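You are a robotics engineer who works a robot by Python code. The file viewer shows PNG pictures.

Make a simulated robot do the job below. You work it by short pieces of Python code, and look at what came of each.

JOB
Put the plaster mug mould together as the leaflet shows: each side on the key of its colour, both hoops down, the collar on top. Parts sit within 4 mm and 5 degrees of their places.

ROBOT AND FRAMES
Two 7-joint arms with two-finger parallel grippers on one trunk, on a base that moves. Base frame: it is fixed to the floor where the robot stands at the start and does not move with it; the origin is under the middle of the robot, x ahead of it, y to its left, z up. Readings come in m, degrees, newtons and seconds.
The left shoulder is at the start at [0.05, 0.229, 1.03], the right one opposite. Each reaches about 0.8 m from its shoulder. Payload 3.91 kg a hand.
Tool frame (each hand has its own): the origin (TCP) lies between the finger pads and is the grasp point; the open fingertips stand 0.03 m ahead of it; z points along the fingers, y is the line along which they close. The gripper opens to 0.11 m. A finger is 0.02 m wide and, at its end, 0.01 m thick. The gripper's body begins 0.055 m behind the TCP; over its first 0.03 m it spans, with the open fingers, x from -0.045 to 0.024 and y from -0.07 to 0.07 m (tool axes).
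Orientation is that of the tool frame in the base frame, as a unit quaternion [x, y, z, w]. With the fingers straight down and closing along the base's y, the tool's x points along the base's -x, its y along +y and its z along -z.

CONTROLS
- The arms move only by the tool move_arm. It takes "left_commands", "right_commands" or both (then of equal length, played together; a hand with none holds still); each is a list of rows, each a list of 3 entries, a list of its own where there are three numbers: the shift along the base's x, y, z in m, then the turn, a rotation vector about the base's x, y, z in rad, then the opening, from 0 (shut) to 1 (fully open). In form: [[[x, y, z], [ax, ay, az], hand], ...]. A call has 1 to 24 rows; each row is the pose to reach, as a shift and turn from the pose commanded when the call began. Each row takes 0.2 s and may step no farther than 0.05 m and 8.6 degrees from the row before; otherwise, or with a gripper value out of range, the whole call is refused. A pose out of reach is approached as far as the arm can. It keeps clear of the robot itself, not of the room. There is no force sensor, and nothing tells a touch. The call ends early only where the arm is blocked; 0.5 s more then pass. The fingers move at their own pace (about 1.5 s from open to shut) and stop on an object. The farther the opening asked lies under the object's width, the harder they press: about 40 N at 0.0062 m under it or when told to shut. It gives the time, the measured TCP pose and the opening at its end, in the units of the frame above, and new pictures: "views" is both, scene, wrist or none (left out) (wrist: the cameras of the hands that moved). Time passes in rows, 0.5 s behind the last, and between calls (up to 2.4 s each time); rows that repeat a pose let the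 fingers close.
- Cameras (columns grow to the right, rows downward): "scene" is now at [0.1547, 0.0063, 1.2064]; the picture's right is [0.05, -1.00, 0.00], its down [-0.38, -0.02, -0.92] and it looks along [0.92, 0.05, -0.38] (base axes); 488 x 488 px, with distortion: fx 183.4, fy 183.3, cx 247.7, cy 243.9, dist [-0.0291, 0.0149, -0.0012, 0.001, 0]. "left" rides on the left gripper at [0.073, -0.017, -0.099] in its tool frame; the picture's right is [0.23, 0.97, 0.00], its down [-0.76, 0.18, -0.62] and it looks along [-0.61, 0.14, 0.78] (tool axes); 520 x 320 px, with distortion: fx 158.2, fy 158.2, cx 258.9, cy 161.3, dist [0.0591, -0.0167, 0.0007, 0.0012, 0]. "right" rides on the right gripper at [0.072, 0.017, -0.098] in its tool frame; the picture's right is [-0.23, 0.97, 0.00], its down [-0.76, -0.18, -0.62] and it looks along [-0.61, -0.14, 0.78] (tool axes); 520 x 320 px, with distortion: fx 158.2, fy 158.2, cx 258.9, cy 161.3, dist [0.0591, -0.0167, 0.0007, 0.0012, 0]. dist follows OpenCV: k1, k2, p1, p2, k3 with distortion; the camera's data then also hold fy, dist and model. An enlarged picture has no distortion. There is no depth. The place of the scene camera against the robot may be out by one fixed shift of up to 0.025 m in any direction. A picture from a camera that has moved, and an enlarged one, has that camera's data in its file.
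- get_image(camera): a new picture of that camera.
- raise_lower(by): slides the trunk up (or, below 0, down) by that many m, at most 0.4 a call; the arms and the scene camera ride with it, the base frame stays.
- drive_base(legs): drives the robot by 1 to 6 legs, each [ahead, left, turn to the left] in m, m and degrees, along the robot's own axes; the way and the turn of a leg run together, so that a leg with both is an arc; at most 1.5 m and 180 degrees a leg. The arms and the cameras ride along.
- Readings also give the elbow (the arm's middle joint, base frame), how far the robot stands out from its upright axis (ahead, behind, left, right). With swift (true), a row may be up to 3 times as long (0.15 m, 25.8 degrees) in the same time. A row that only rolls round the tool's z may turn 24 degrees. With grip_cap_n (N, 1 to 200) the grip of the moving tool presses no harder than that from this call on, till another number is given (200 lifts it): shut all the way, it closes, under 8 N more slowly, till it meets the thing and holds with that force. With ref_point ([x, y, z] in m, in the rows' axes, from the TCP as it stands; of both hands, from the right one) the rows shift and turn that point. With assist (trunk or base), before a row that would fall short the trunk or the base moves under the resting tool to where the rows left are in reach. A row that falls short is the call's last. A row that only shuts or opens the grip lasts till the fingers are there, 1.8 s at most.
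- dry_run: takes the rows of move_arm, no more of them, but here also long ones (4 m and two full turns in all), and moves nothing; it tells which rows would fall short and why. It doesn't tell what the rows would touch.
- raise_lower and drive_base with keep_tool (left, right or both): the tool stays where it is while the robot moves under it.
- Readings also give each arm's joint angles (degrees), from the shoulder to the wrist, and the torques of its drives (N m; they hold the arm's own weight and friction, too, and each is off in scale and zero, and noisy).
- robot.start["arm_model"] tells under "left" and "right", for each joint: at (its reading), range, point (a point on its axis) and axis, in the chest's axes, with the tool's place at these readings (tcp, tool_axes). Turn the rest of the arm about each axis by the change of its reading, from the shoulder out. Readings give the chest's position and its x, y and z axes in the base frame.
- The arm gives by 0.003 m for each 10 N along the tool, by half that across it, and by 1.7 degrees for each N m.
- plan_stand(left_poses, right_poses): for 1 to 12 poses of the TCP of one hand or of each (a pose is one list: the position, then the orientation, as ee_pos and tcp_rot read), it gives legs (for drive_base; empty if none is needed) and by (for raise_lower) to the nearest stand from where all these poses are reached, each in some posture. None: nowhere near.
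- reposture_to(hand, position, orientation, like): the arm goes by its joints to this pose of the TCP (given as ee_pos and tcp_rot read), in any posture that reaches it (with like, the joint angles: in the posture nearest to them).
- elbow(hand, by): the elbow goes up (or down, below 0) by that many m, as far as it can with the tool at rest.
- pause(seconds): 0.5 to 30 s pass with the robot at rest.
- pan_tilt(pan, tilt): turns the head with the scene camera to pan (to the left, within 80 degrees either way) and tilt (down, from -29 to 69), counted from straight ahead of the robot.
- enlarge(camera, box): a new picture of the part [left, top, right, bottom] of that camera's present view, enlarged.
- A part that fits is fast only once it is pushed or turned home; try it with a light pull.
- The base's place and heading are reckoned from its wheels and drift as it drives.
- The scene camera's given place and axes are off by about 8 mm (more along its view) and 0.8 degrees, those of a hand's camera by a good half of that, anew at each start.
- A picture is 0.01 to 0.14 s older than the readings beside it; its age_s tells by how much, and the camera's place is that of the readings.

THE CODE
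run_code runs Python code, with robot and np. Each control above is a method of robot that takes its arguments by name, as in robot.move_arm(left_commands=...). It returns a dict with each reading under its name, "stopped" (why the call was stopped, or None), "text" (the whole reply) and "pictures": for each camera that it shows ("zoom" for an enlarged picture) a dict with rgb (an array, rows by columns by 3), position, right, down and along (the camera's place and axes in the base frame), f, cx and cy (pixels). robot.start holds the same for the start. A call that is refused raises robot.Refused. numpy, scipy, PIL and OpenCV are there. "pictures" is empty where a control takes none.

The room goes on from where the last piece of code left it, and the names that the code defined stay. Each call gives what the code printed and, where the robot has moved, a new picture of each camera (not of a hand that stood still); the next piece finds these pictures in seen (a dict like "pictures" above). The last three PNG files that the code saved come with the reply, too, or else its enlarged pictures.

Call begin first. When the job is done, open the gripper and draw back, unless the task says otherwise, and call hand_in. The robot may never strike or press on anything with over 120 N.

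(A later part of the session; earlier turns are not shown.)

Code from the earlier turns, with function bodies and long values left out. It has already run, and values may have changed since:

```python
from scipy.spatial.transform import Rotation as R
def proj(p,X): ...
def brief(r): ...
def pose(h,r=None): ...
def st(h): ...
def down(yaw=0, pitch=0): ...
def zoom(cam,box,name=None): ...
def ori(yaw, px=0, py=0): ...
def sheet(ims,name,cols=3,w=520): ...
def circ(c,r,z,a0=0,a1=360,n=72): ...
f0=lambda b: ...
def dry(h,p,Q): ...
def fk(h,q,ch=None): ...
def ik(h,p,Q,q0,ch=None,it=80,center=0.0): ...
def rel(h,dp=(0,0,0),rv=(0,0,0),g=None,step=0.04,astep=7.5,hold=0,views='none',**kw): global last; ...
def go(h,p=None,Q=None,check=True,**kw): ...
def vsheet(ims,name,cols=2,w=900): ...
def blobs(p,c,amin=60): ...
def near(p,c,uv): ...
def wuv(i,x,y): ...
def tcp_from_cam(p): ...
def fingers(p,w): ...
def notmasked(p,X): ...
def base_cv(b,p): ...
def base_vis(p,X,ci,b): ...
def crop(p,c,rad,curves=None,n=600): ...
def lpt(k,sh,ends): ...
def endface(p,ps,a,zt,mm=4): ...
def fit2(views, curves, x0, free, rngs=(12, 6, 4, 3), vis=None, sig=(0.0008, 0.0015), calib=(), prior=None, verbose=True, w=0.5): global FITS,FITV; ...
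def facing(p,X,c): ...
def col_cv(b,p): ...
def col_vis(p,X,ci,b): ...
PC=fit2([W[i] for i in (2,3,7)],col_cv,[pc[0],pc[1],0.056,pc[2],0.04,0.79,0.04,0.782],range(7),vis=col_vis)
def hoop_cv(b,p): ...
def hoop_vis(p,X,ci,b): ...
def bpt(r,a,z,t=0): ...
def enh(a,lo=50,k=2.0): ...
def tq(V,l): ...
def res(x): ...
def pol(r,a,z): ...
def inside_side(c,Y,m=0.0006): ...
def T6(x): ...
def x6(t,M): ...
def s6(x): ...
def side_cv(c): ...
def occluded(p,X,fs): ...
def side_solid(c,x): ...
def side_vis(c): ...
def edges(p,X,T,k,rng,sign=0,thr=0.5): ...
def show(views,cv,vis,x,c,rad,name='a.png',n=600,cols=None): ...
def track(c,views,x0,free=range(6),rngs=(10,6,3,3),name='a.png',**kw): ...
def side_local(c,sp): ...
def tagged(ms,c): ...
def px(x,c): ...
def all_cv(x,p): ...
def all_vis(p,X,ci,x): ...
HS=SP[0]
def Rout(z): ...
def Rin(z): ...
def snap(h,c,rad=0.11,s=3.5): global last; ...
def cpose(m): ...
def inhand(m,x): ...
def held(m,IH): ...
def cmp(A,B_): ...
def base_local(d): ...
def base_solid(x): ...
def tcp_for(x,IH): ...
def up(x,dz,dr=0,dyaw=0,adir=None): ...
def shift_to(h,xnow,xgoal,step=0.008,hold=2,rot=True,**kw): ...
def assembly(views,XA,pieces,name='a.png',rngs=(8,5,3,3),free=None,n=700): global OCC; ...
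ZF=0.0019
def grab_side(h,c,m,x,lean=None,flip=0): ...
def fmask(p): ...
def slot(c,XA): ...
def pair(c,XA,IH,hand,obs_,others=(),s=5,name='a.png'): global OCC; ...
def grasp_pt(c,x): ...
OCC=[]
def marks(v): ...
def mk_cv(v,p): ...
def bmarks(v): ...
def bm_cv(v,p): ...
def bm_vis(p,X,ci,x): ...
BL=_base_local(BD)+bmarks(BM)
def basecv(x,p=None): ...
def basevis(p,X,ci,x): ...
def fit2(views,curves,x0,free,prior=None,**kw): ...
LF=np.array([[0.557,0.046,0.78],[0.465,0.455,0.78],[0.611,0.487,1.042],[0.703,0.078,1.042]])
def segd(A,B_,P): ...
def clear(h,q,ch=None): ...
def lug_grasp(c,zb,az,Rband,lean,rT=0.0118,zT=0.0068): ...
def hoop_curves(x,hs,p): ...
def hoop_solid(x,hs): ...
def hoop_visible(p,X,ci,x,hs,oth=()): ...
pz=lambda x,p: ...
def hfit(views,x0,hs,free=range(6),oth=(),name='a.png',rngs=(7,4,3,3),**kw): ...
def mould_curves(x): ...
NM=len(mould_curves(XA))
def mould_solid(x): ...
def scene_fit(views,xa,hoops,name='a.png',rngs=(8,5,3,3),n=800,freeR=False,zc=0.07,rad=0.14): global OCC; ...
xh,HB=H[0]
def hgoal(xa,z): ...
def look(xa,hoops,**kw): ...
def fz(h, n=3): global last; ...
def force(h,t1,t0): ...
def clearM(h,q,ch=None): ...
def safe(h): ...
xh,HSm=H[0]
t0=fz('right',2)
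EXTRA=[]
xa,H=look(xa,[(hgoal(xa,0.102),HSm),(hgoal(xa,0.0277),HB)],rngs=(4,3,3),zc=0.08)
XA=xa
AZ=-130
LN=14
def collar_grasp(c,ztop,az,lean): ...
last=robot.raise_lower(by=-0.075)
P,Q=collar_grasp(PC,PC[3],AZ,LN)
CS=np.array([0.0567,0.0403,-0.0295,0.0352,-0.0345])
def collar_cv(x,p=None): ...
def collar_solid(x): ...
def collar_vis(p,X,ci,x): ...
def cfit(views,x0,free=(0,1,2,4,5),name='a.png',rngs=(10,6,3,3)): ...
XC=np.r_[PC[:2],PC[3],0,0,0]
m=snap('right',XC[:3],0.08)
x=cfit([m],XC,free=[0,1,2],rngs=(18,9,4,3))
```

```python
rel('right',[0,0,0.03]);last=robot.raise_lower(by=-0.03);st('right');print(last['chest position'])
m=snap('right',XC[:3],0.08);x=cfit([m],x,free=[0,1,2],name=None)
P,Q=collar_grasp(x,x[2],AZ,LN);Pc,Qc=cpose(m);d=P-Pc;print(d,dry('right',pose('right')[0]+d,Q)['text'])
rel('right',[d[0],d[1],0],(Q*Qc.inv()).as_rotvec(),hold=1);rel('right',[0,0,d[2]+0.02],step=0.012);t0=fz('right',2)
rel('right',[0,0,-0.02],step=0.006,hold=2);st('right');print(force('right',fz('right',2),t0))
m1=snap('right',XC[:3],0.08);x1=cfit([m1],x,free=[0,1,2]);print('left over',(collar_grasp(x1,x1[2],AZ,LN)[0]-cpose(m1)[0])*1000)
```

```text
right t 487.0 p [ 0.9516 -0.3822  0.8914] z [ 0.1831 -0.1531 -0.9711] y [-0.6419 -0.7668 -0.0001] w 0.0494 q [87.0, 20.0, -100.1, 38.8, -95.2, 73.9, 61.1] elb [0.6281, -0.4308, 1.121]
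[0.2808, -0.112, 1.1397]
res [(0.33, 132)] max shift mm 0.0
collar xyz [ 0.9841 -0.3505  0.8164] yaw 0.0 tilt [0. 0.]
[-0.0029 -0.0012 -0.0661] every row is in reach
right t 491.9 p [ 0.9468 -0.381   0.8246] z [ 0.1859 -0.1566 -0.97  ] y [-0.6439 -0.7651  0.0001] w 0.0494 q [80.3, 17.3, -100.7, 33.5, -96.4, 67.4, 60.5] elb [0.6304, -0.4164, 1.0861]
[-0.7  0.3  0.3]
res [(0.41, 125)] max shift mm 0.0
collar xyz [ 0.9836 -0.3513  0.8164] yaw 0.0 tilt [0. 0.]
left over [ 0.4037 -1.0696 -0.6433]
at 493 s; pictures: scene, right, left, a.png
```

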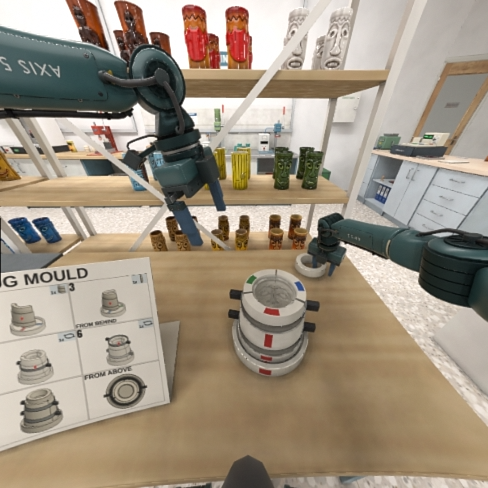

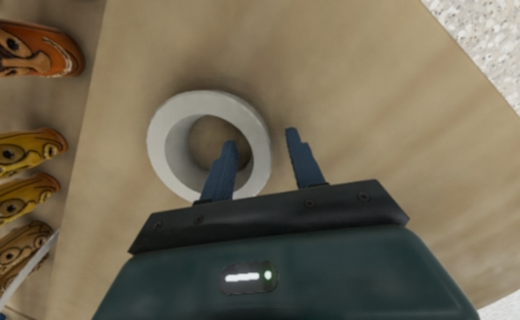

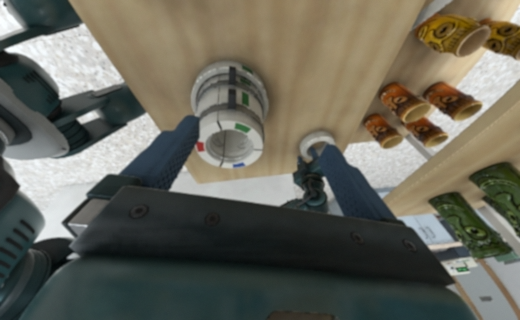

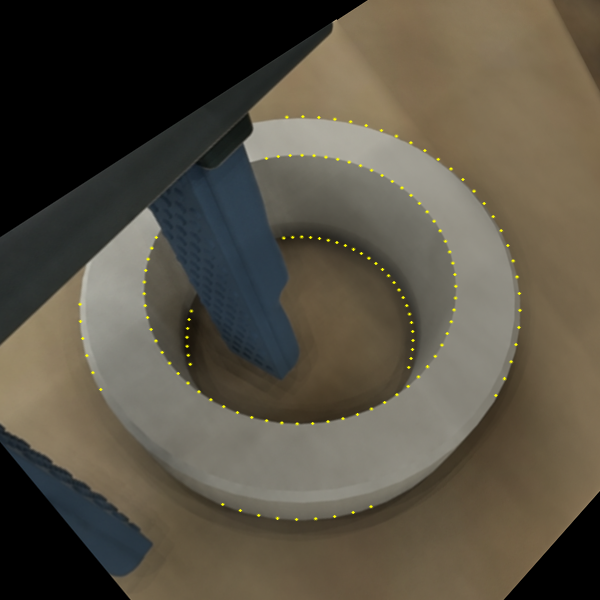

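```python
rel('right',g=0.26,hold=2);rel('right',g=0.0,hold=5);st('right');print(force('right',fz('right',2),t0))
m2=snap('right',XC[:3],0.08);x2=cfit([m2],x1,name=None);IH0=inhand(m2,x2)
rel('right',[0,0,0.03],step=0.008,hold=2);st('right')
m3=snap('right',XC[:3]+[0,0,0.03],0.08);x3=cfit([m3],held(m3,IH0));IH=inhand(m3,x3);cmp(IH0,IH)
```

```text
right t 495.9 p [ 0.947  -0.3814  0.8251] z [ 0.1862 -0.155  -0.9702] y [-0.6466 -0.7628 -0.0022] w 0.0203 q [80.4, 17.5, -100.7, 33.8, -96.4, 67.2, 60.8] elb [0.6301, -0.4169, 1.0858]
[ 0.2 -1.7  1.4]
res [(0.42, 109)] max shift mm 0.0
collar xyz [ 0.9829 -0.3502  0.8169] yaw 0.0 tilt [-0.5  0.4]
right t 498.9 p [ 0.9473 -0.3826  0.8554] z [ 0.1846 -0.1603 -0.9697] y [-0.6443 -0.7648  0.0038] w 0.0202 q [83.5, 19.4, -100.6, 37.6, -96.4, 70.5, 61.8] elb [0.6292, -0.4237, 1.1009]
res [(0.33, 112)] max shift mm 0.0
collar xyz [ 0.9834 -0.3505  0.844 ] yaw 0.3 tilt [-1.   0.7]
in-hand change mm [-0.4 -0.1  0.6] deg [-0.14  0.24 -0.04]
at 499 s; pictures: scene, right, a.png
```

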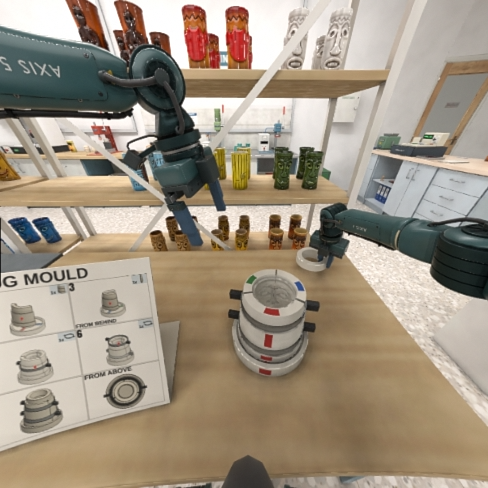

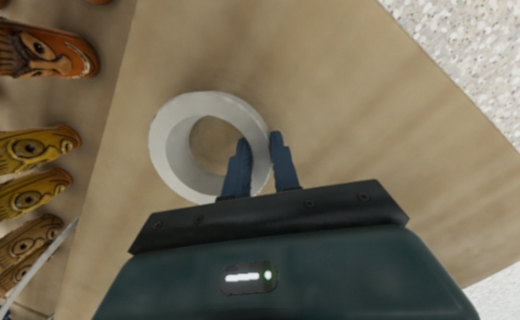

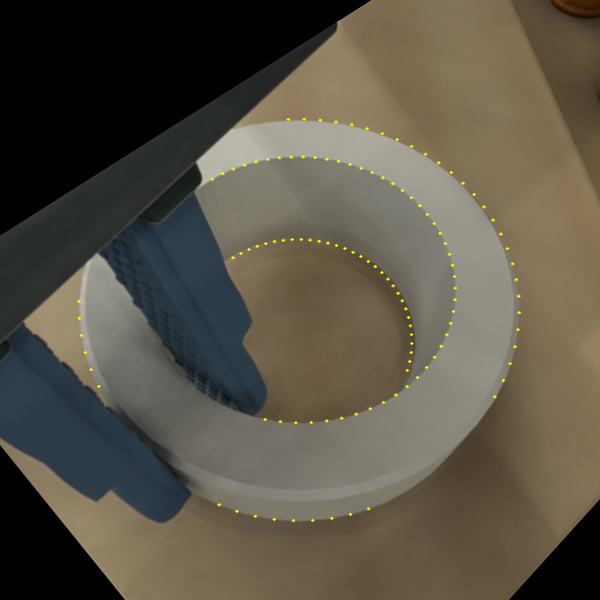

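```python
rel('right',[-0.03,0,0.10],step=0.02);last=robot.raise_lower(by=0.09);st('right');st('left')
def cgoal(xa,h,yaw=0): return np.r_[xa[:2],xa[2]+ZF+HS-CS[2]+h,yaw,0,0]
P,Q=tcp_for(cgoal(XA,0.08),IH);go('right',P,Q,step=0.02)
P,Q=tcp_for(cgoal(XA,0.022),IH);go('right',P,Q,step=0.012,hold=2);st('right')
go('left',[0.81,-0.02,1.10],ori(235,0,-20),step=0.02,hold=1);st('left')
def full_fit(views,xa,xc,name='a.png',rngs=(8,5,3,3),n=800,zc=0.13,rad=0.12):
    NB=len(BL);hp=[hoop_solid(hgoal(xa,0.102),HSm),hoop_solid(hgoal(xa,0.0277),HB)]
    cv=lambda x,p:mould_curves(x[:6])+basecv(x[:6])+collar_cv(x[6:12])
    def vis(p,X,ci,x):
        global OCC,EXTRA
        ms=mould_solid(x[:6]);cs=collar_solid(x[6:12])
        if ci<NM: return notmasked(p,X)&~occluded(p,X,hp+[ms,cs])
        if ci<NM+NB:
            OCC=hp+[ms,cs];return basevis(p,X,ci-NM,x[:6])&(not 3<=ci-NM<10)
        EXTRA=[ms];ok=collar_vis(p,X,ci-NM-NB,x[6:12]);EXTRA=[];return ok
    x=fit2(views,cv,np.r_[xa,xc],[0,1,2,3,6,7,8,10,11],rngs=rngs,vis=vis);print('base',s6(x[:6]))
    print('collar off mm',((x[6:9]-cgoal(x[:6],0)[:3])*1000).round(1),'tilt',np.degrees(x[10:]).round(2))
    if name: show(FITV,cv,vis,x,x[:3]+[0,0,zc],rad,name,n=n)
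    return x[:6],x[6:]
def clook(xa,xc=None,**kw):
    m=snap('right',xa[:3]+[0,0,0.10],0.15);ml=snap('left',xa[:3]+[0,0,0.10],0.15,5)
    return full_fit([m,ml],xa,held(m,IH) if xc is None else xc,**kw)
xa,xc=clook(XA,rngs=(14,8,4,3))
```

```text
right t 502.6 p [ 0.9188 -0.3811  1.0435] z [ 0.1826 -0.1595 -0.9702] y [-0.6438 -0.7652  0.0046] w 0.0202 q [94.9, 29.6, -99.6, 58.4, -95.9, 81.3, 69.8] elb [0.6086, -0.4769, 1.2467]
left t 502.6 p [ 0.757  -0.0278  1.2032] z [ 0.0842 -0.2063 -0.9749] y [ 0.9622 -0.2374  0.1333] w 0.1098 q [122.4, 30.3, -104.6, 91.8, -60.2, 79.2, 133.5] elb [0.5663, 0.2582, 1.3705]
right t 508.0 p [ 0.6714 -0.1984  1.0181] z [ 0.1998 -0.1461 -0.9689] y [-0.6502 -0.7595 -0.0196] w 0.0202 q [97.0, 27.5, -101.4, 118.3, -99.9, 88.5, 132.1] elb [0.6154, -0.4659, 1.2559]
left t 510.5 p [ 0.8069 -0.0214  1.0997] z [ 0.0048 -0.3443 -0.9388] y [ 0.8218 -0.5335  0.1999] w 0.1098 q [105.2, 30.7, -104.2, 82.6, -62.9, 70.4, 102.1] elb [0.5977, 0.2577, 1.295]
res [(0.42, 272), (0.55, 389)] max shift mm 0.9
base xyz [ 0.7063 -0.1654  0.8125] yaw 169.7 tilt [0. 0.]
collar off mm [ 1.6 -0.5 19.5] tilt [-0.14 -0.15]
at 512 s; pictures: scene, right, left, a.png
```

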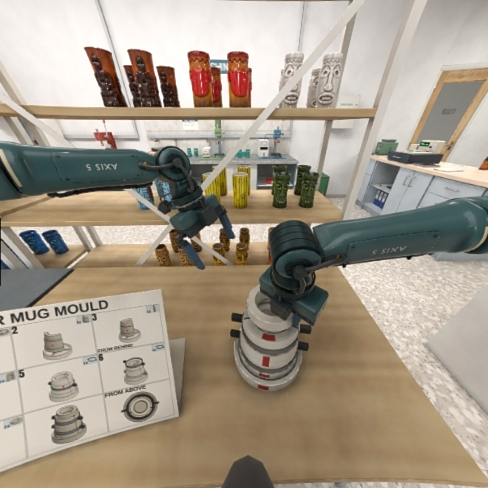

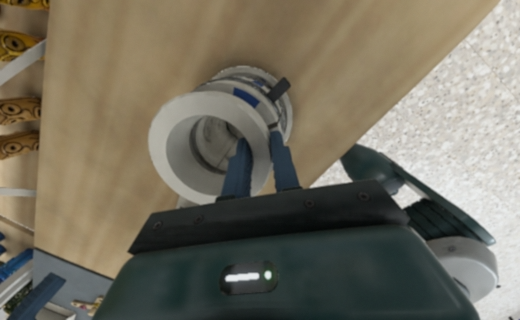

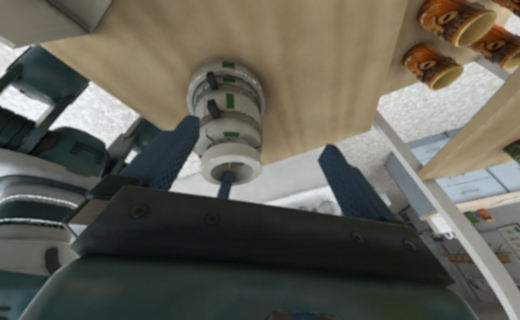

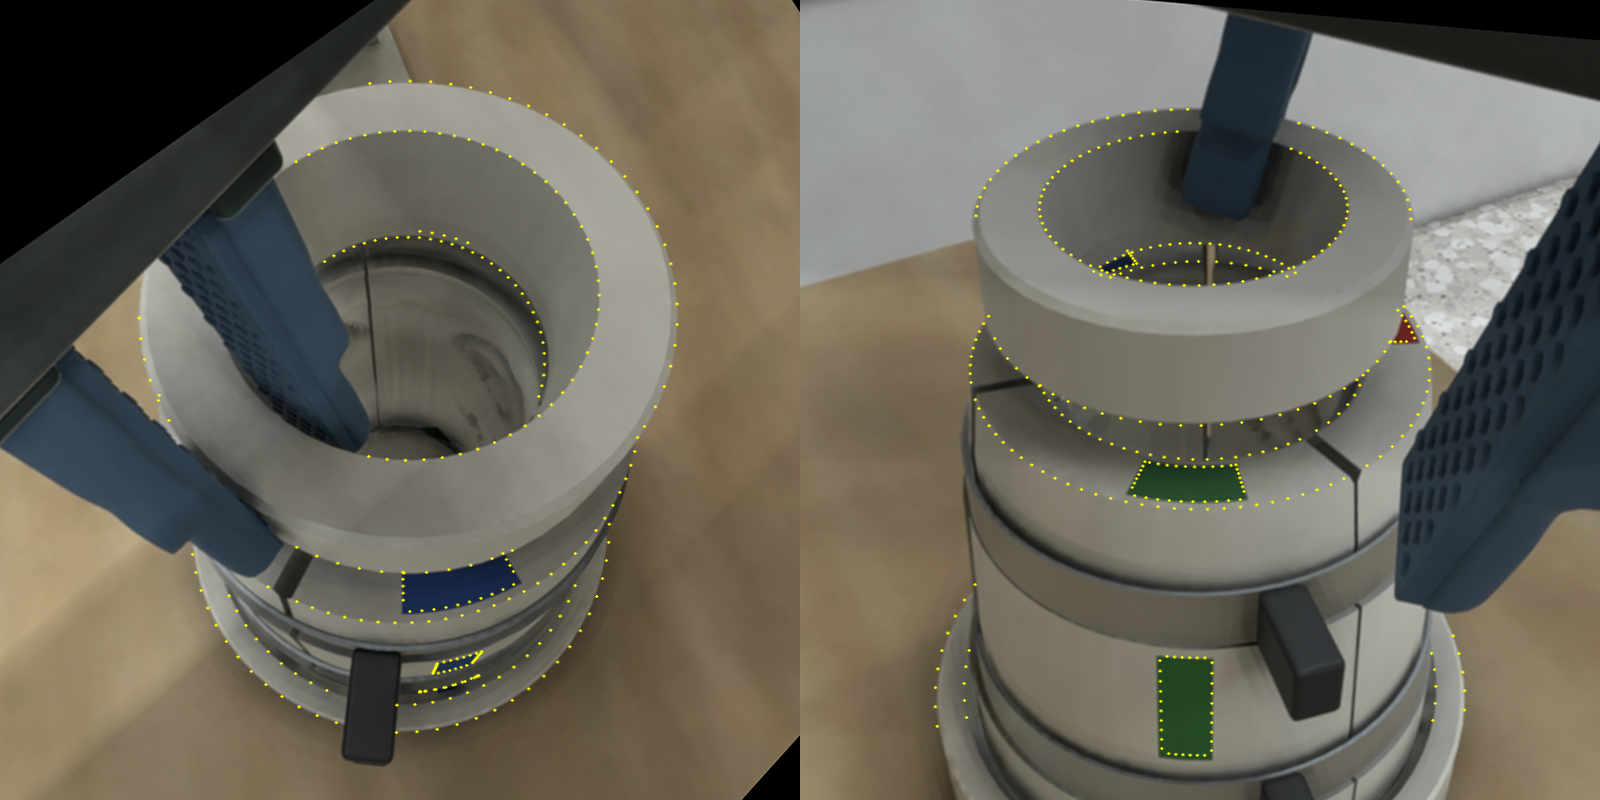

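```python
rel('right',[-0.0015,0.0005,-0.0115],step=0.004,hold=2);t0=fz('right',3)
xa,xc=clook(xa,rngs=(8,5,3,3))
```

```text
res [(0.48, 270), (0.56, 353)] max shift mm 0.6
base xyz [ 0.7055 -0.1652  0.8124] yaw 169.7 tilt [0. 0.]
collar off mm [0.7 0.4 7.4] tilt [-0.11 -0.13]
at 515 s; pictures: scene, right, a.png
```

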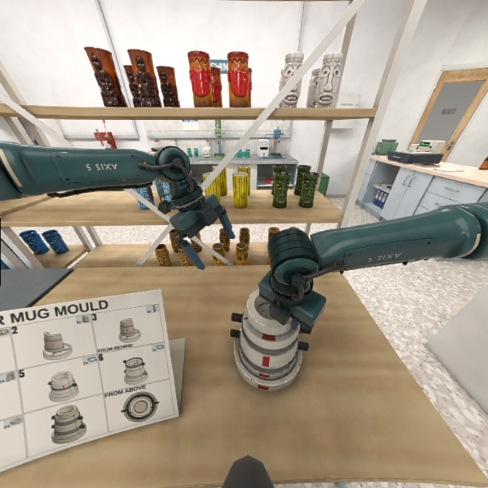

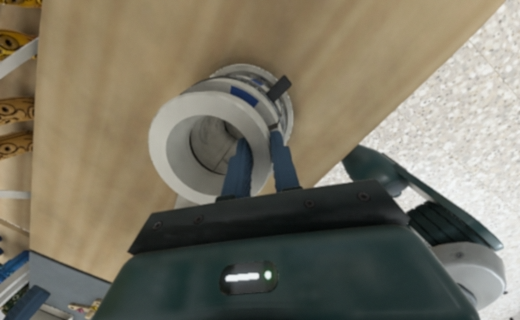

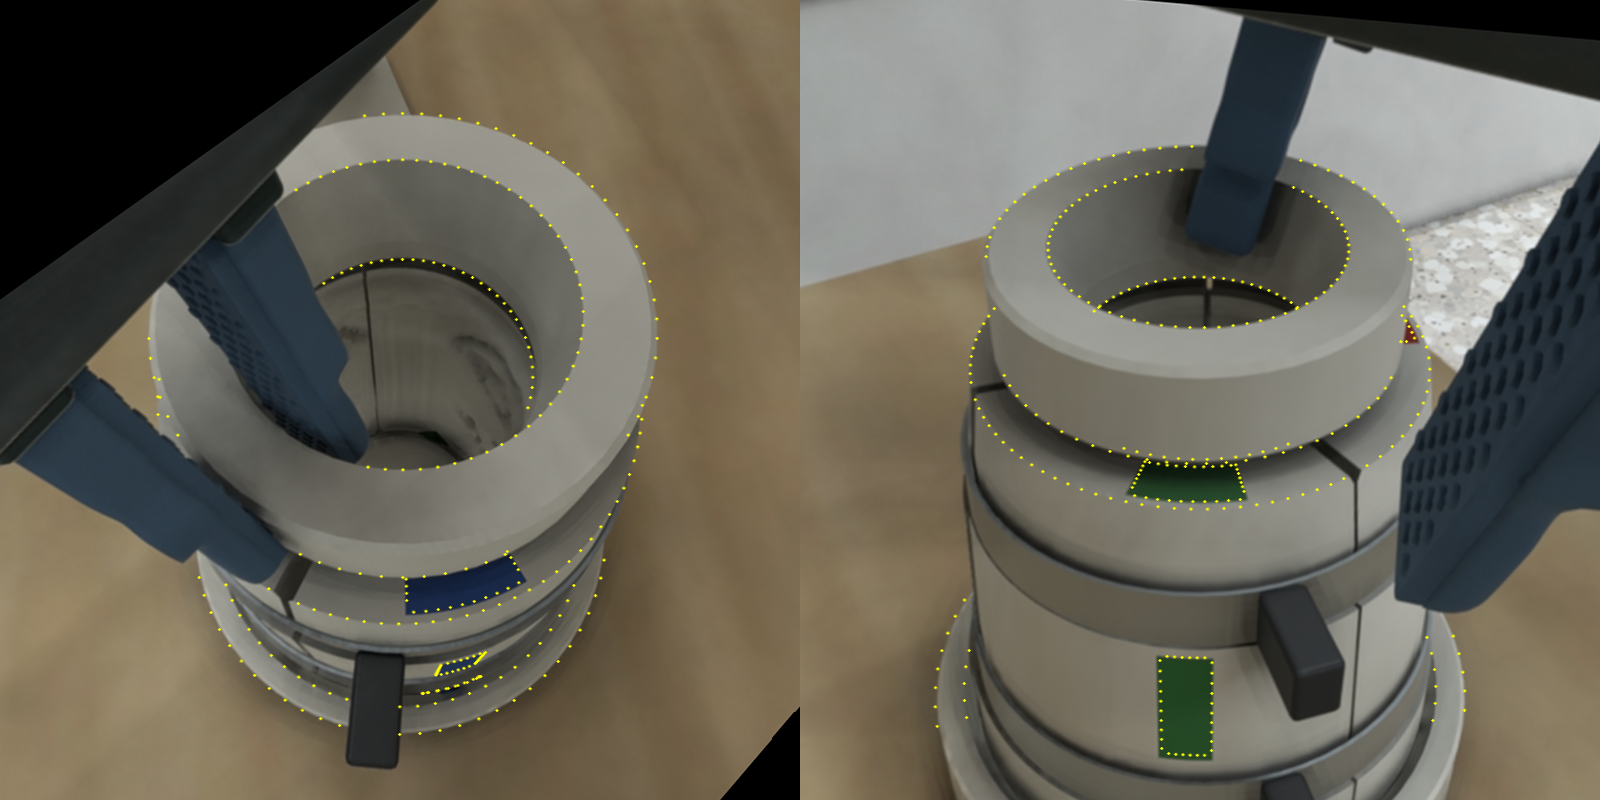

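```python
rel('right',[-0.0005,-0.0003,-0.002],hold=1)
for i in range(7):
    rel('right',[0,0,-0.002],hold=1);F=force('right',fz('right',2),t0);print(last['right_ee_pos'],F)
    if F[2]>6 or np.linalg.norm(F)>10: break
xa,xc=clook(xa,rngs=(6,4,3,3))
```

```text
[0.6701, -0.1989, 1.0033] [ 0.7 -0.6  0.2]
[0.6685, -0.1972, 1.0004] [ 0.6 -0.3 -0.1]
[0.6698, -0.1974, 0.9984] [ 0.8 -0.4  0. ]
[0.6678, -0.1982, 0.9965] [ 0.4 -0.1  0.8]
[0.6686, -0.1972, 0.9965] [ 1.2 -0.7  4.2]
[0.6686, -0.1971, 0.9965] [ 0.7 -1.5  9. ]
res [(0.51, 264), (0.6, 291)] max shift mm 0.9
base xyz [ 0.7047 -0.1656  0.8122] yaw 169.6 tilt [0. 0.]
collar off mm [-0.9  0.5 -2.2] tilt [ 0.06 -0.03]
at 526 s; pictures: scene, right, a.png
```

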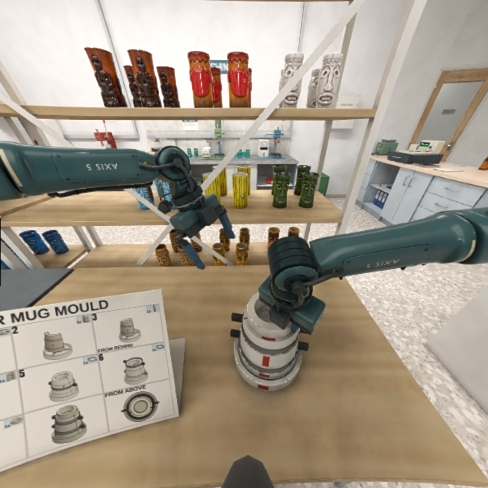

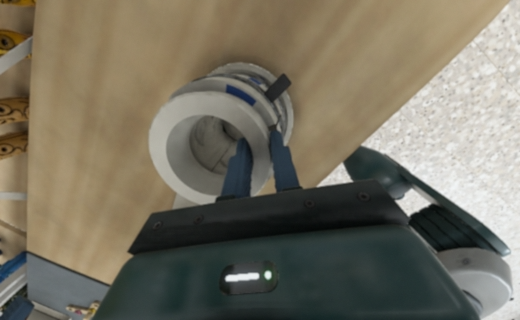

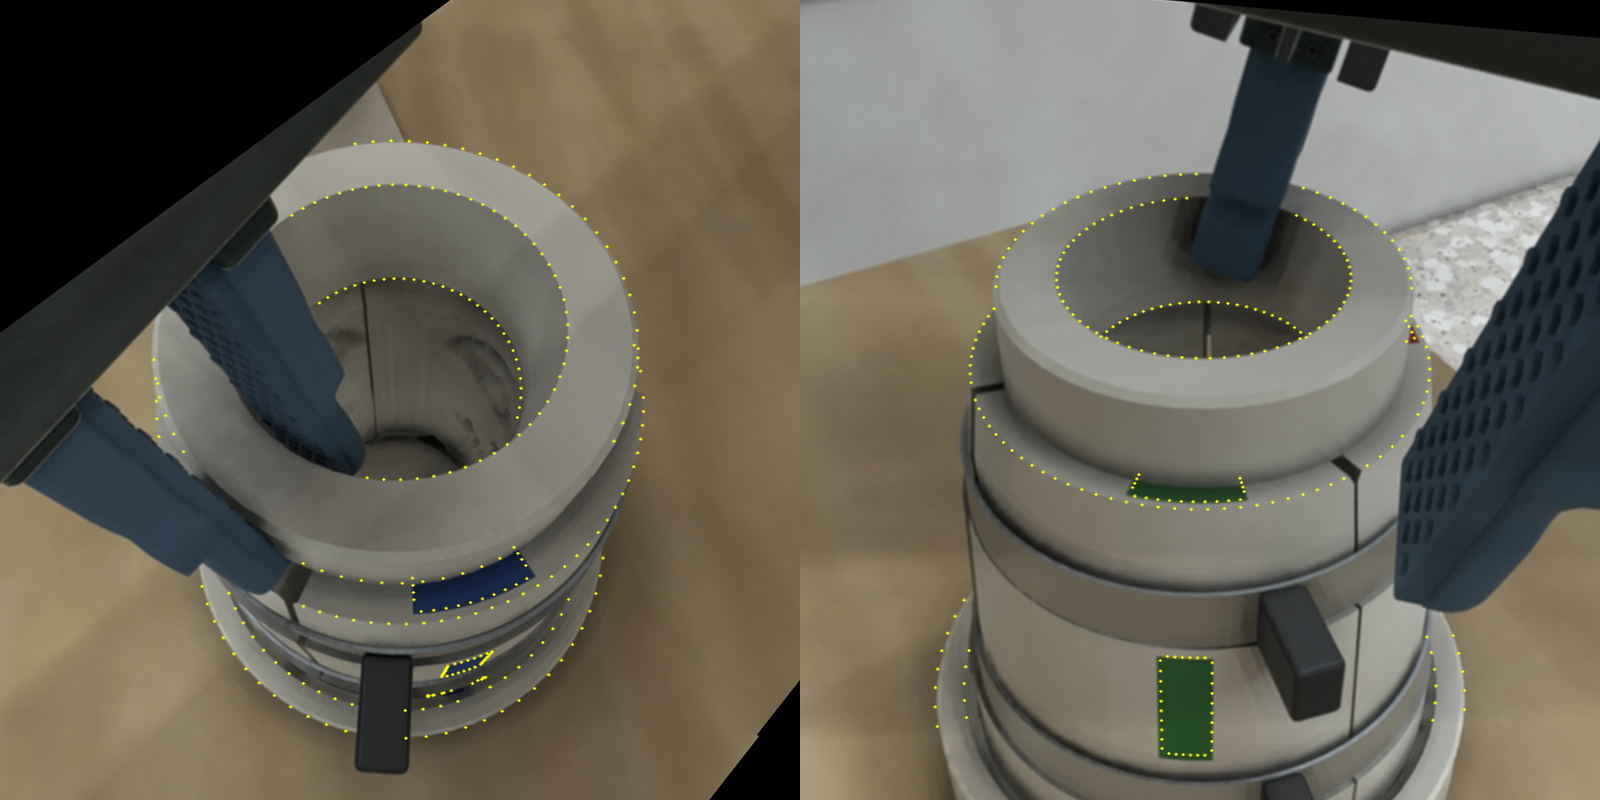

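```python
rel('right',[0,0,0.003],hold=1);rel('right',g=0.27,hold=3);rel('right',g=0.42,hold=2)
rel('right',[0,0,0.08],step=0.012,hold=1);st('right')
FV=[snap('left',xa[:3]+[0,0,0.08],0.15,5)]
go('right',[0.70,-0.38,1.10],ori(-250,5,12),g=1.0)
go('right',[0.67,-0.42,0.93],ori(-272,3,35),step=0.025,hold=1);st('right');safe('right')
FV.append(snap('right',xa[:3]+[0,0,0.08],0.15,5))
go('right',[0.80,-0.38,1.06],ori(-235,5,10),step=0.025);go('right',[0.87,-0.30,1.05],ori(-215,5,5),step=0.025,hold=1);st('right')
FV.append(snap('right',xa[:3]+[0,0,0.08],0.15,5))
sheet([crop(m,xa[:3]+[0,0,0.075],0.14,n=900) for m in FV[:2]],'b.png',2,900)
xa,xc=full_fit(FV,xa,xc,rngs=(8,5,3,3),zc=0.08,rad=0.14,n=600)
EXTRA=[collar_solid(xc)]
xa,H=scene_fit(FV,xa,[(hgoal(xa,0.102),HSm),(hgoal(xa,0.0277),HB)],rngs=(5,4,3,3),name='c.png',n=600)
EXTRA=[collar_solid(xc)]+[hoop_solid(*h) for h in H]
_=assembly(FV,xa,{c:slot(c,xa) for c in 'rbg'},rngs=(4,3,3),name=None)
```

```text
right t 530.9 p [ 0.6667 -0.1982  1.0754] z [ 0.2043 -0.1395 -0.9689] y [-0.6507 -0.7588 -0.0279] w 0.0461 q [101.6, 28.4, -95.5, 119.0, -92.8, 93.4, 130.8] elb [0.6105, -0.4693, 1.282]
right t 535.1 p [ 0.6703 -0.4198  0.9289] z [ 0.0443  0.5664 -0.8229] y [-0.9988  0.0406 -0.0259] w 0.1099 q [71.5, 78.1, -96.1, 104.0, -63.4, 53.2, 101.3] elb [0.4105, -0.643, 1.2024]
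mould {'upper': 0.441, 'fore': 0.323, 'hand': 0.165, 'cam': 0.286} leaflet {'upper': 0.588, 'fore': 0.606, 'hand': 0.482, 'cam': 0.597}
right t 539.2 p [ 0.8683 -0.3015  1.0483] z [ 0.0861  0.0793 -0.9931] y [-0.5751 -0.81   -0.1146] w 0.1099 q [92.9, 31.8, -93.4, 70.3, -86.6, 82.4, 73.8] elb [0.6038, -0.4899, 1.2413]
res [(0.45, 338), (0.53, 127), (0.27, 117)] max shift mm 1.1
base xyz [ 0.7059 -0.1656  0.8104] yaw 169.7 tilt [0. 0.]
collar off mm [ 0.1  2.2 -0.5] tilt [ 0.15 -0.13]
res [(0.61, 288), (0.51, 240), (0.49, 247)] max shift mm 1.0
base xyz [ 0.706  -0.1657  0.8105] yaw 169.8 tilt [0. 0.]
hoop R 0.0709 off mm [  0.3  -0.1 101.5] yaw off 0.43 tilt [-0.55  0.23]
hoop R 0.0780 off mm [-0.5  0.8 27.6] yaw off 0.06 tilt [-0.32  0.2 ]
res [(0.56, 313), (0.51, 177), (0.23, 190)] max shift mm 0.8
base xyz [ 0.7056 -0.1659  0.8102] yaw 169.8 tilt [0. 0.]
r off mm [-0.4 -1.9  1.1] yaw off -0.16 tilt [-0.45  0.17]
b off mm [ 1.  -0.4  1.2] yaw off -0.27 tilt [-0.11 -0.1 ]
g off mm [0.1 2.2 1.6] yaw off -1.09 tilt [ 0.81 -0.25]
at 540 s; pictures: scene, right, b.png, a.png, c.png
```

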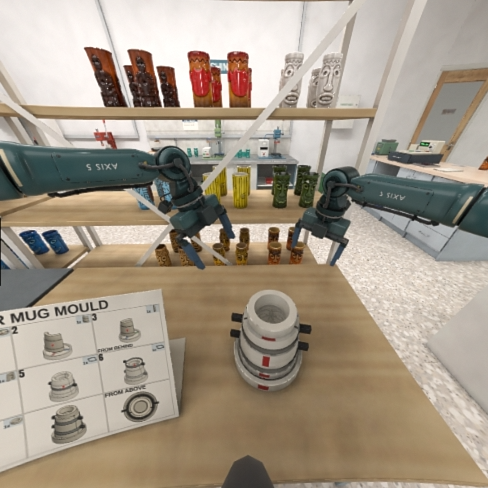

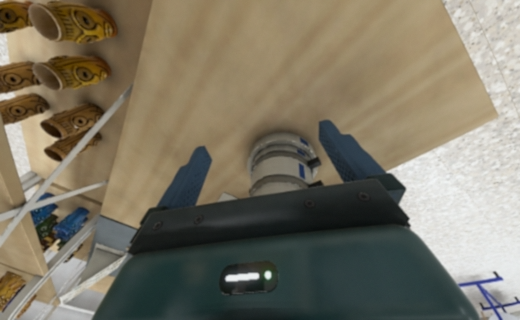

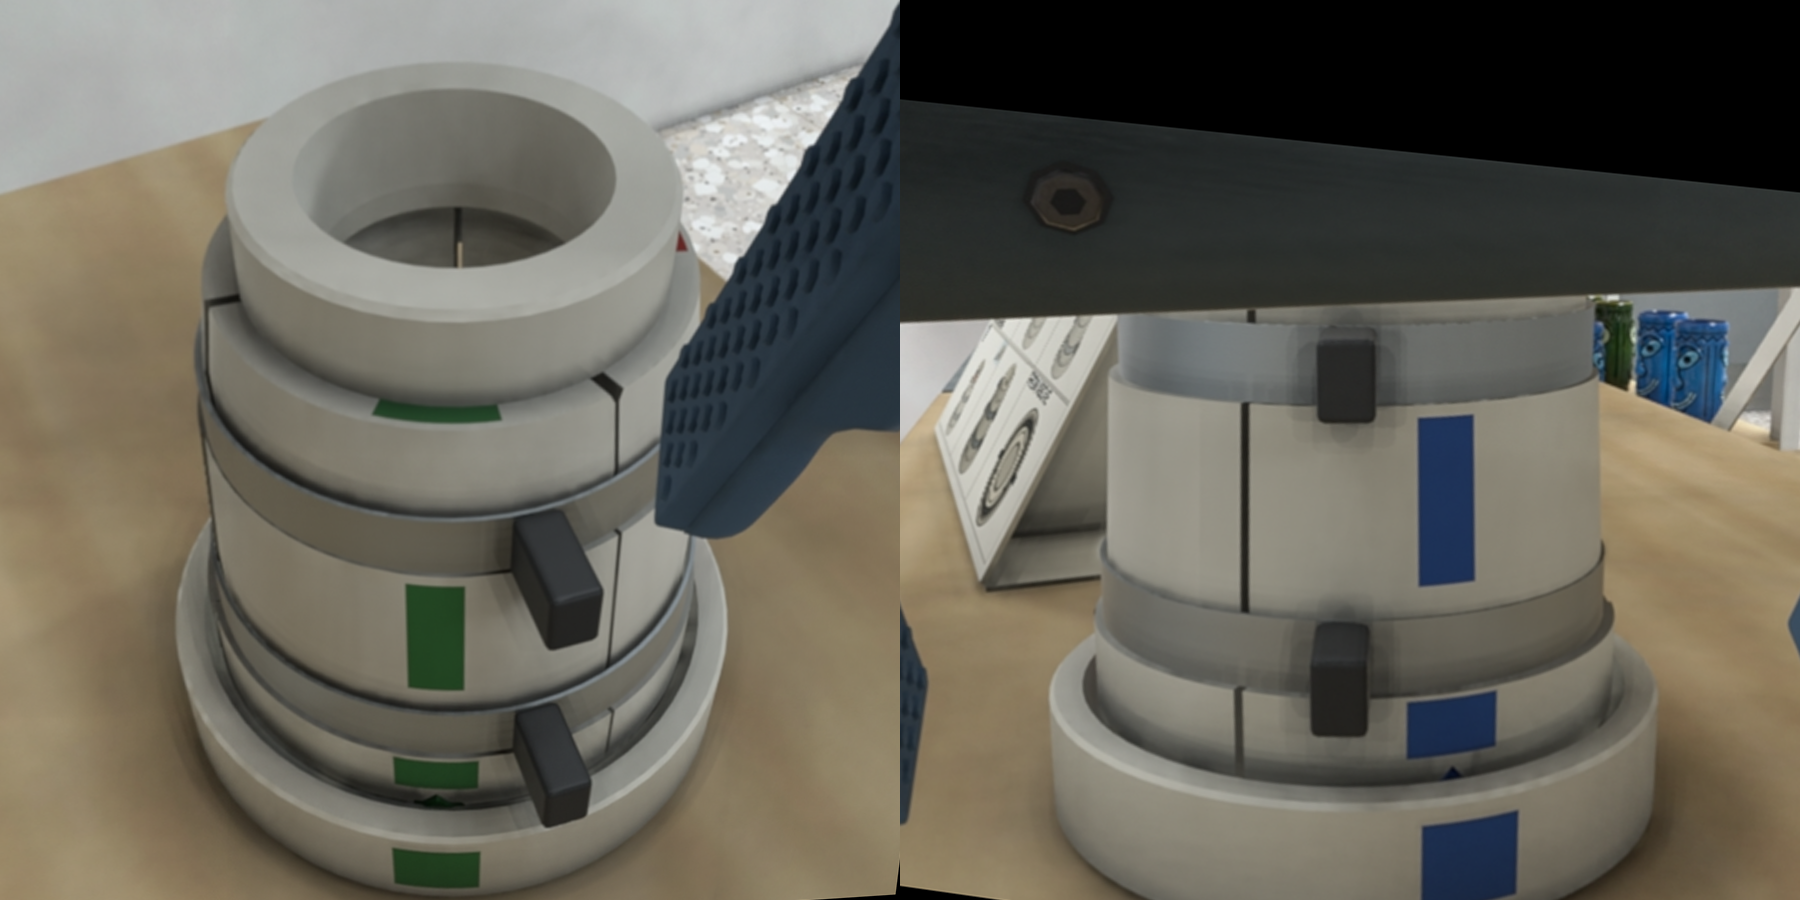

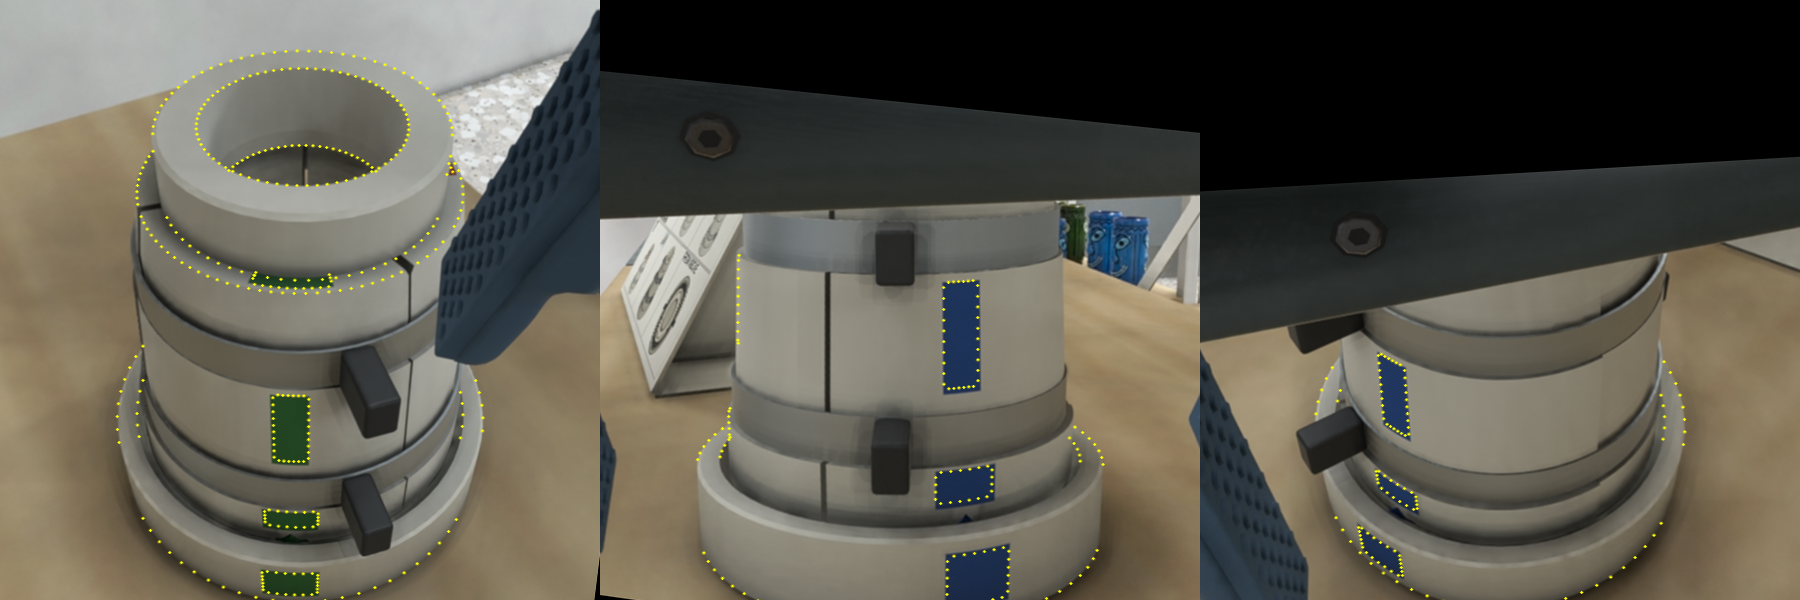

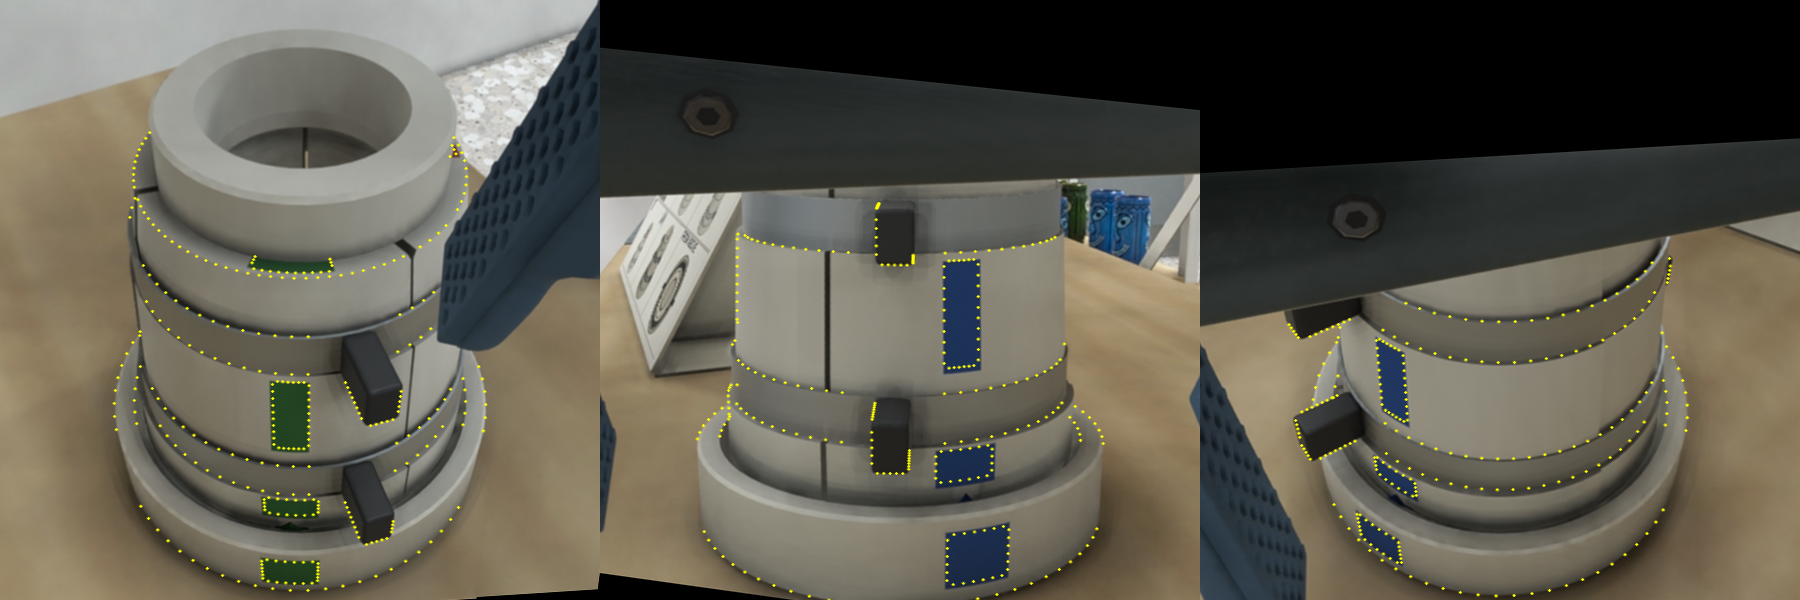

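```python
go('left',[0.74,0.12,1.20],ori(235,5,-10))
go('right',[0.84,-0.28,1.14],ori(-200,5,0));go('right',[0.69,-0.185,1.14],ori(-190,8,0),hold=1);st('right')
TV=[snap('right',xa[:3]+[0,0,0.10],0.15,4)]
go('right',[0.67,-0.33,1.12],ori(-255,5,15),hold=1);TV.append(snap('right',xa[:3]+[0,0,0.10],0.15,4.5))
EXTRA=[]
xa,xc=full_fit(TV+[FV[0]],xa,cgoal(xa,-0.001),rngs=(8,5,3,3),zc=0.10,rad=0.14,n=600)
go('right',[0.58,-0.50,1.16],ori(-200,10,0));go('left',[0.64,0.22,1.24],ori(200,12,0));st('right');st('left')
last=robot.drive_base(legs=[[-0.12,0,0]]);last=robot.pause(seconds=2);brief(last)
p=robot.get_image(camera='scene')['pictures']['scene'];uv=proj(p,xa[:3]+[0,0,0.07])[0]
zoom('scene',[uv[0]-50,uv[1]-50,uv[0]+50,uv[1]+50],'b.png')
print('leaflet corners expected',proj(p,LF).round(0))
```

```text
right t 543.9 p [ 0.6896 -0.1843  1.1397] z [ 0.1419 -0.0024 -0.9899] y [-0.1721 -0.9848 -0.0223] w 0.1099 q [104.4, 29.8, -88.0, 111.0, -83.2, 92.9, 91.5] elb [0.601, -0.4787, 1.3009]
res [(0.93, 345), (0.38, 358), (0.5, 312)] max shift mm 1.3
base xyz [ 0.7059 -0.166   0.8131] yaw 169.8 tilt [0. 0.]
collar off mm [-0.9  0.8 -2. ] tilt [-0.07  0.01]
right t 551.4 p [ 0.579  -0.5007  1.1612] z [ 0.1726  0.0036 -0.985 ] y [-0.3403 -0.9382 -0.0631] w 0.1099 q [105.5, 97.1, -77.9, 130.5, -78.7, 103.7, 55.0] elb [0.3129, -0.6522, 1.2303]
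left t 551.4 p [0.6406 0.2232 1.241 ] z [ 0.2087 -0.0035 -0.978 ] y [ 0.3348 -0.9393  0.0748] w 0.1098 q [132.1, 75.1, -97.2, 117.8, -72.5, 105.4, 64.6] elb [0.4031, 0.4135, 1.2961]
stopped None
time_s 554.9
left_ee_pos [0.518, 0.2225, 1.2404]
left_tcp_rot [0.979, 0.174, 0.103, 0.021]
left_grip_width 0.1098
left_joint angles [132.1, 74.9, -97.2, 117.7, -72.4, 105.4, 64.8]
left_elbow [0.2833, 0.4116, 1.2979]
right_ee_pos [0.4558, -0.5011, 1.1612]
right_tcp_rot [0.981, -0.175, 0.085, -0.017]
right_grip_width 0.1099
right_joint angles [105.5, 97.1, -77.9, 130.5, -78.7, 103.7, 55.1]
right_elbow [0.1914, -0.6516, 1.2322]
robot x, y, heading [0.1596, -0.1115, -0.1]
chest position [0.159, -0.111, 1.2317]
trunk travel left (down, up) [-0.452, 0.051]
leaflet corners expected [[195. 368.]
 [ 21. 412.]
 [  1. 294.]
 [181. 269.]]
at 555 s; pictures: scene, right, left, a.png, b.png
```

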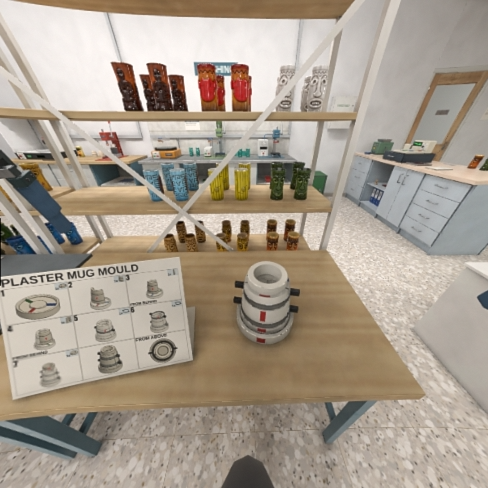

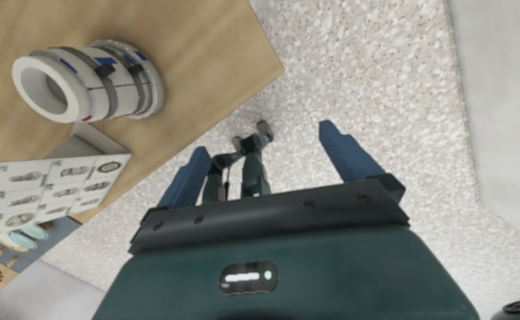

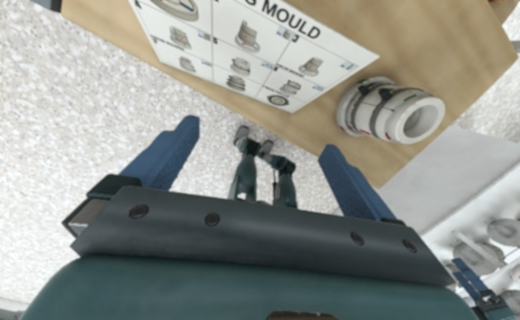

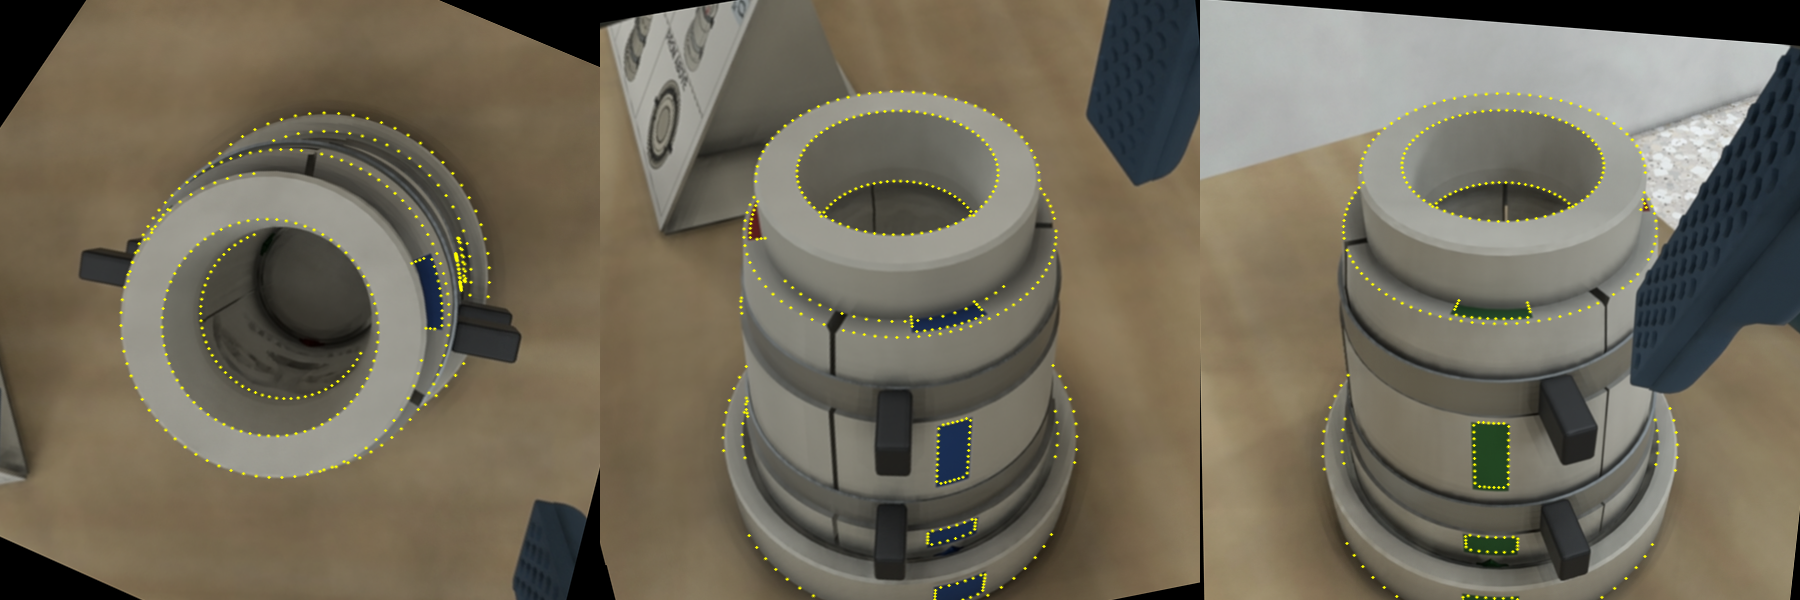

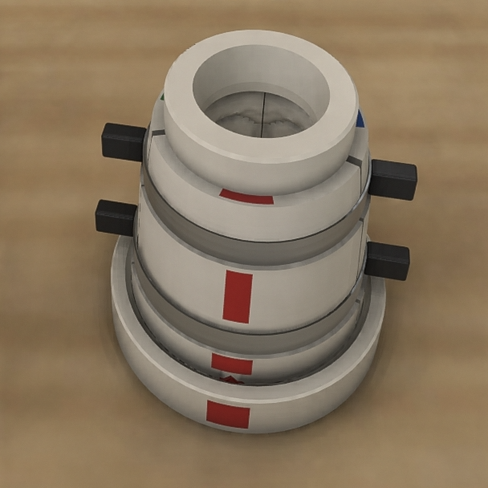

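Request:
hand_in()

```text
Handed in.
```

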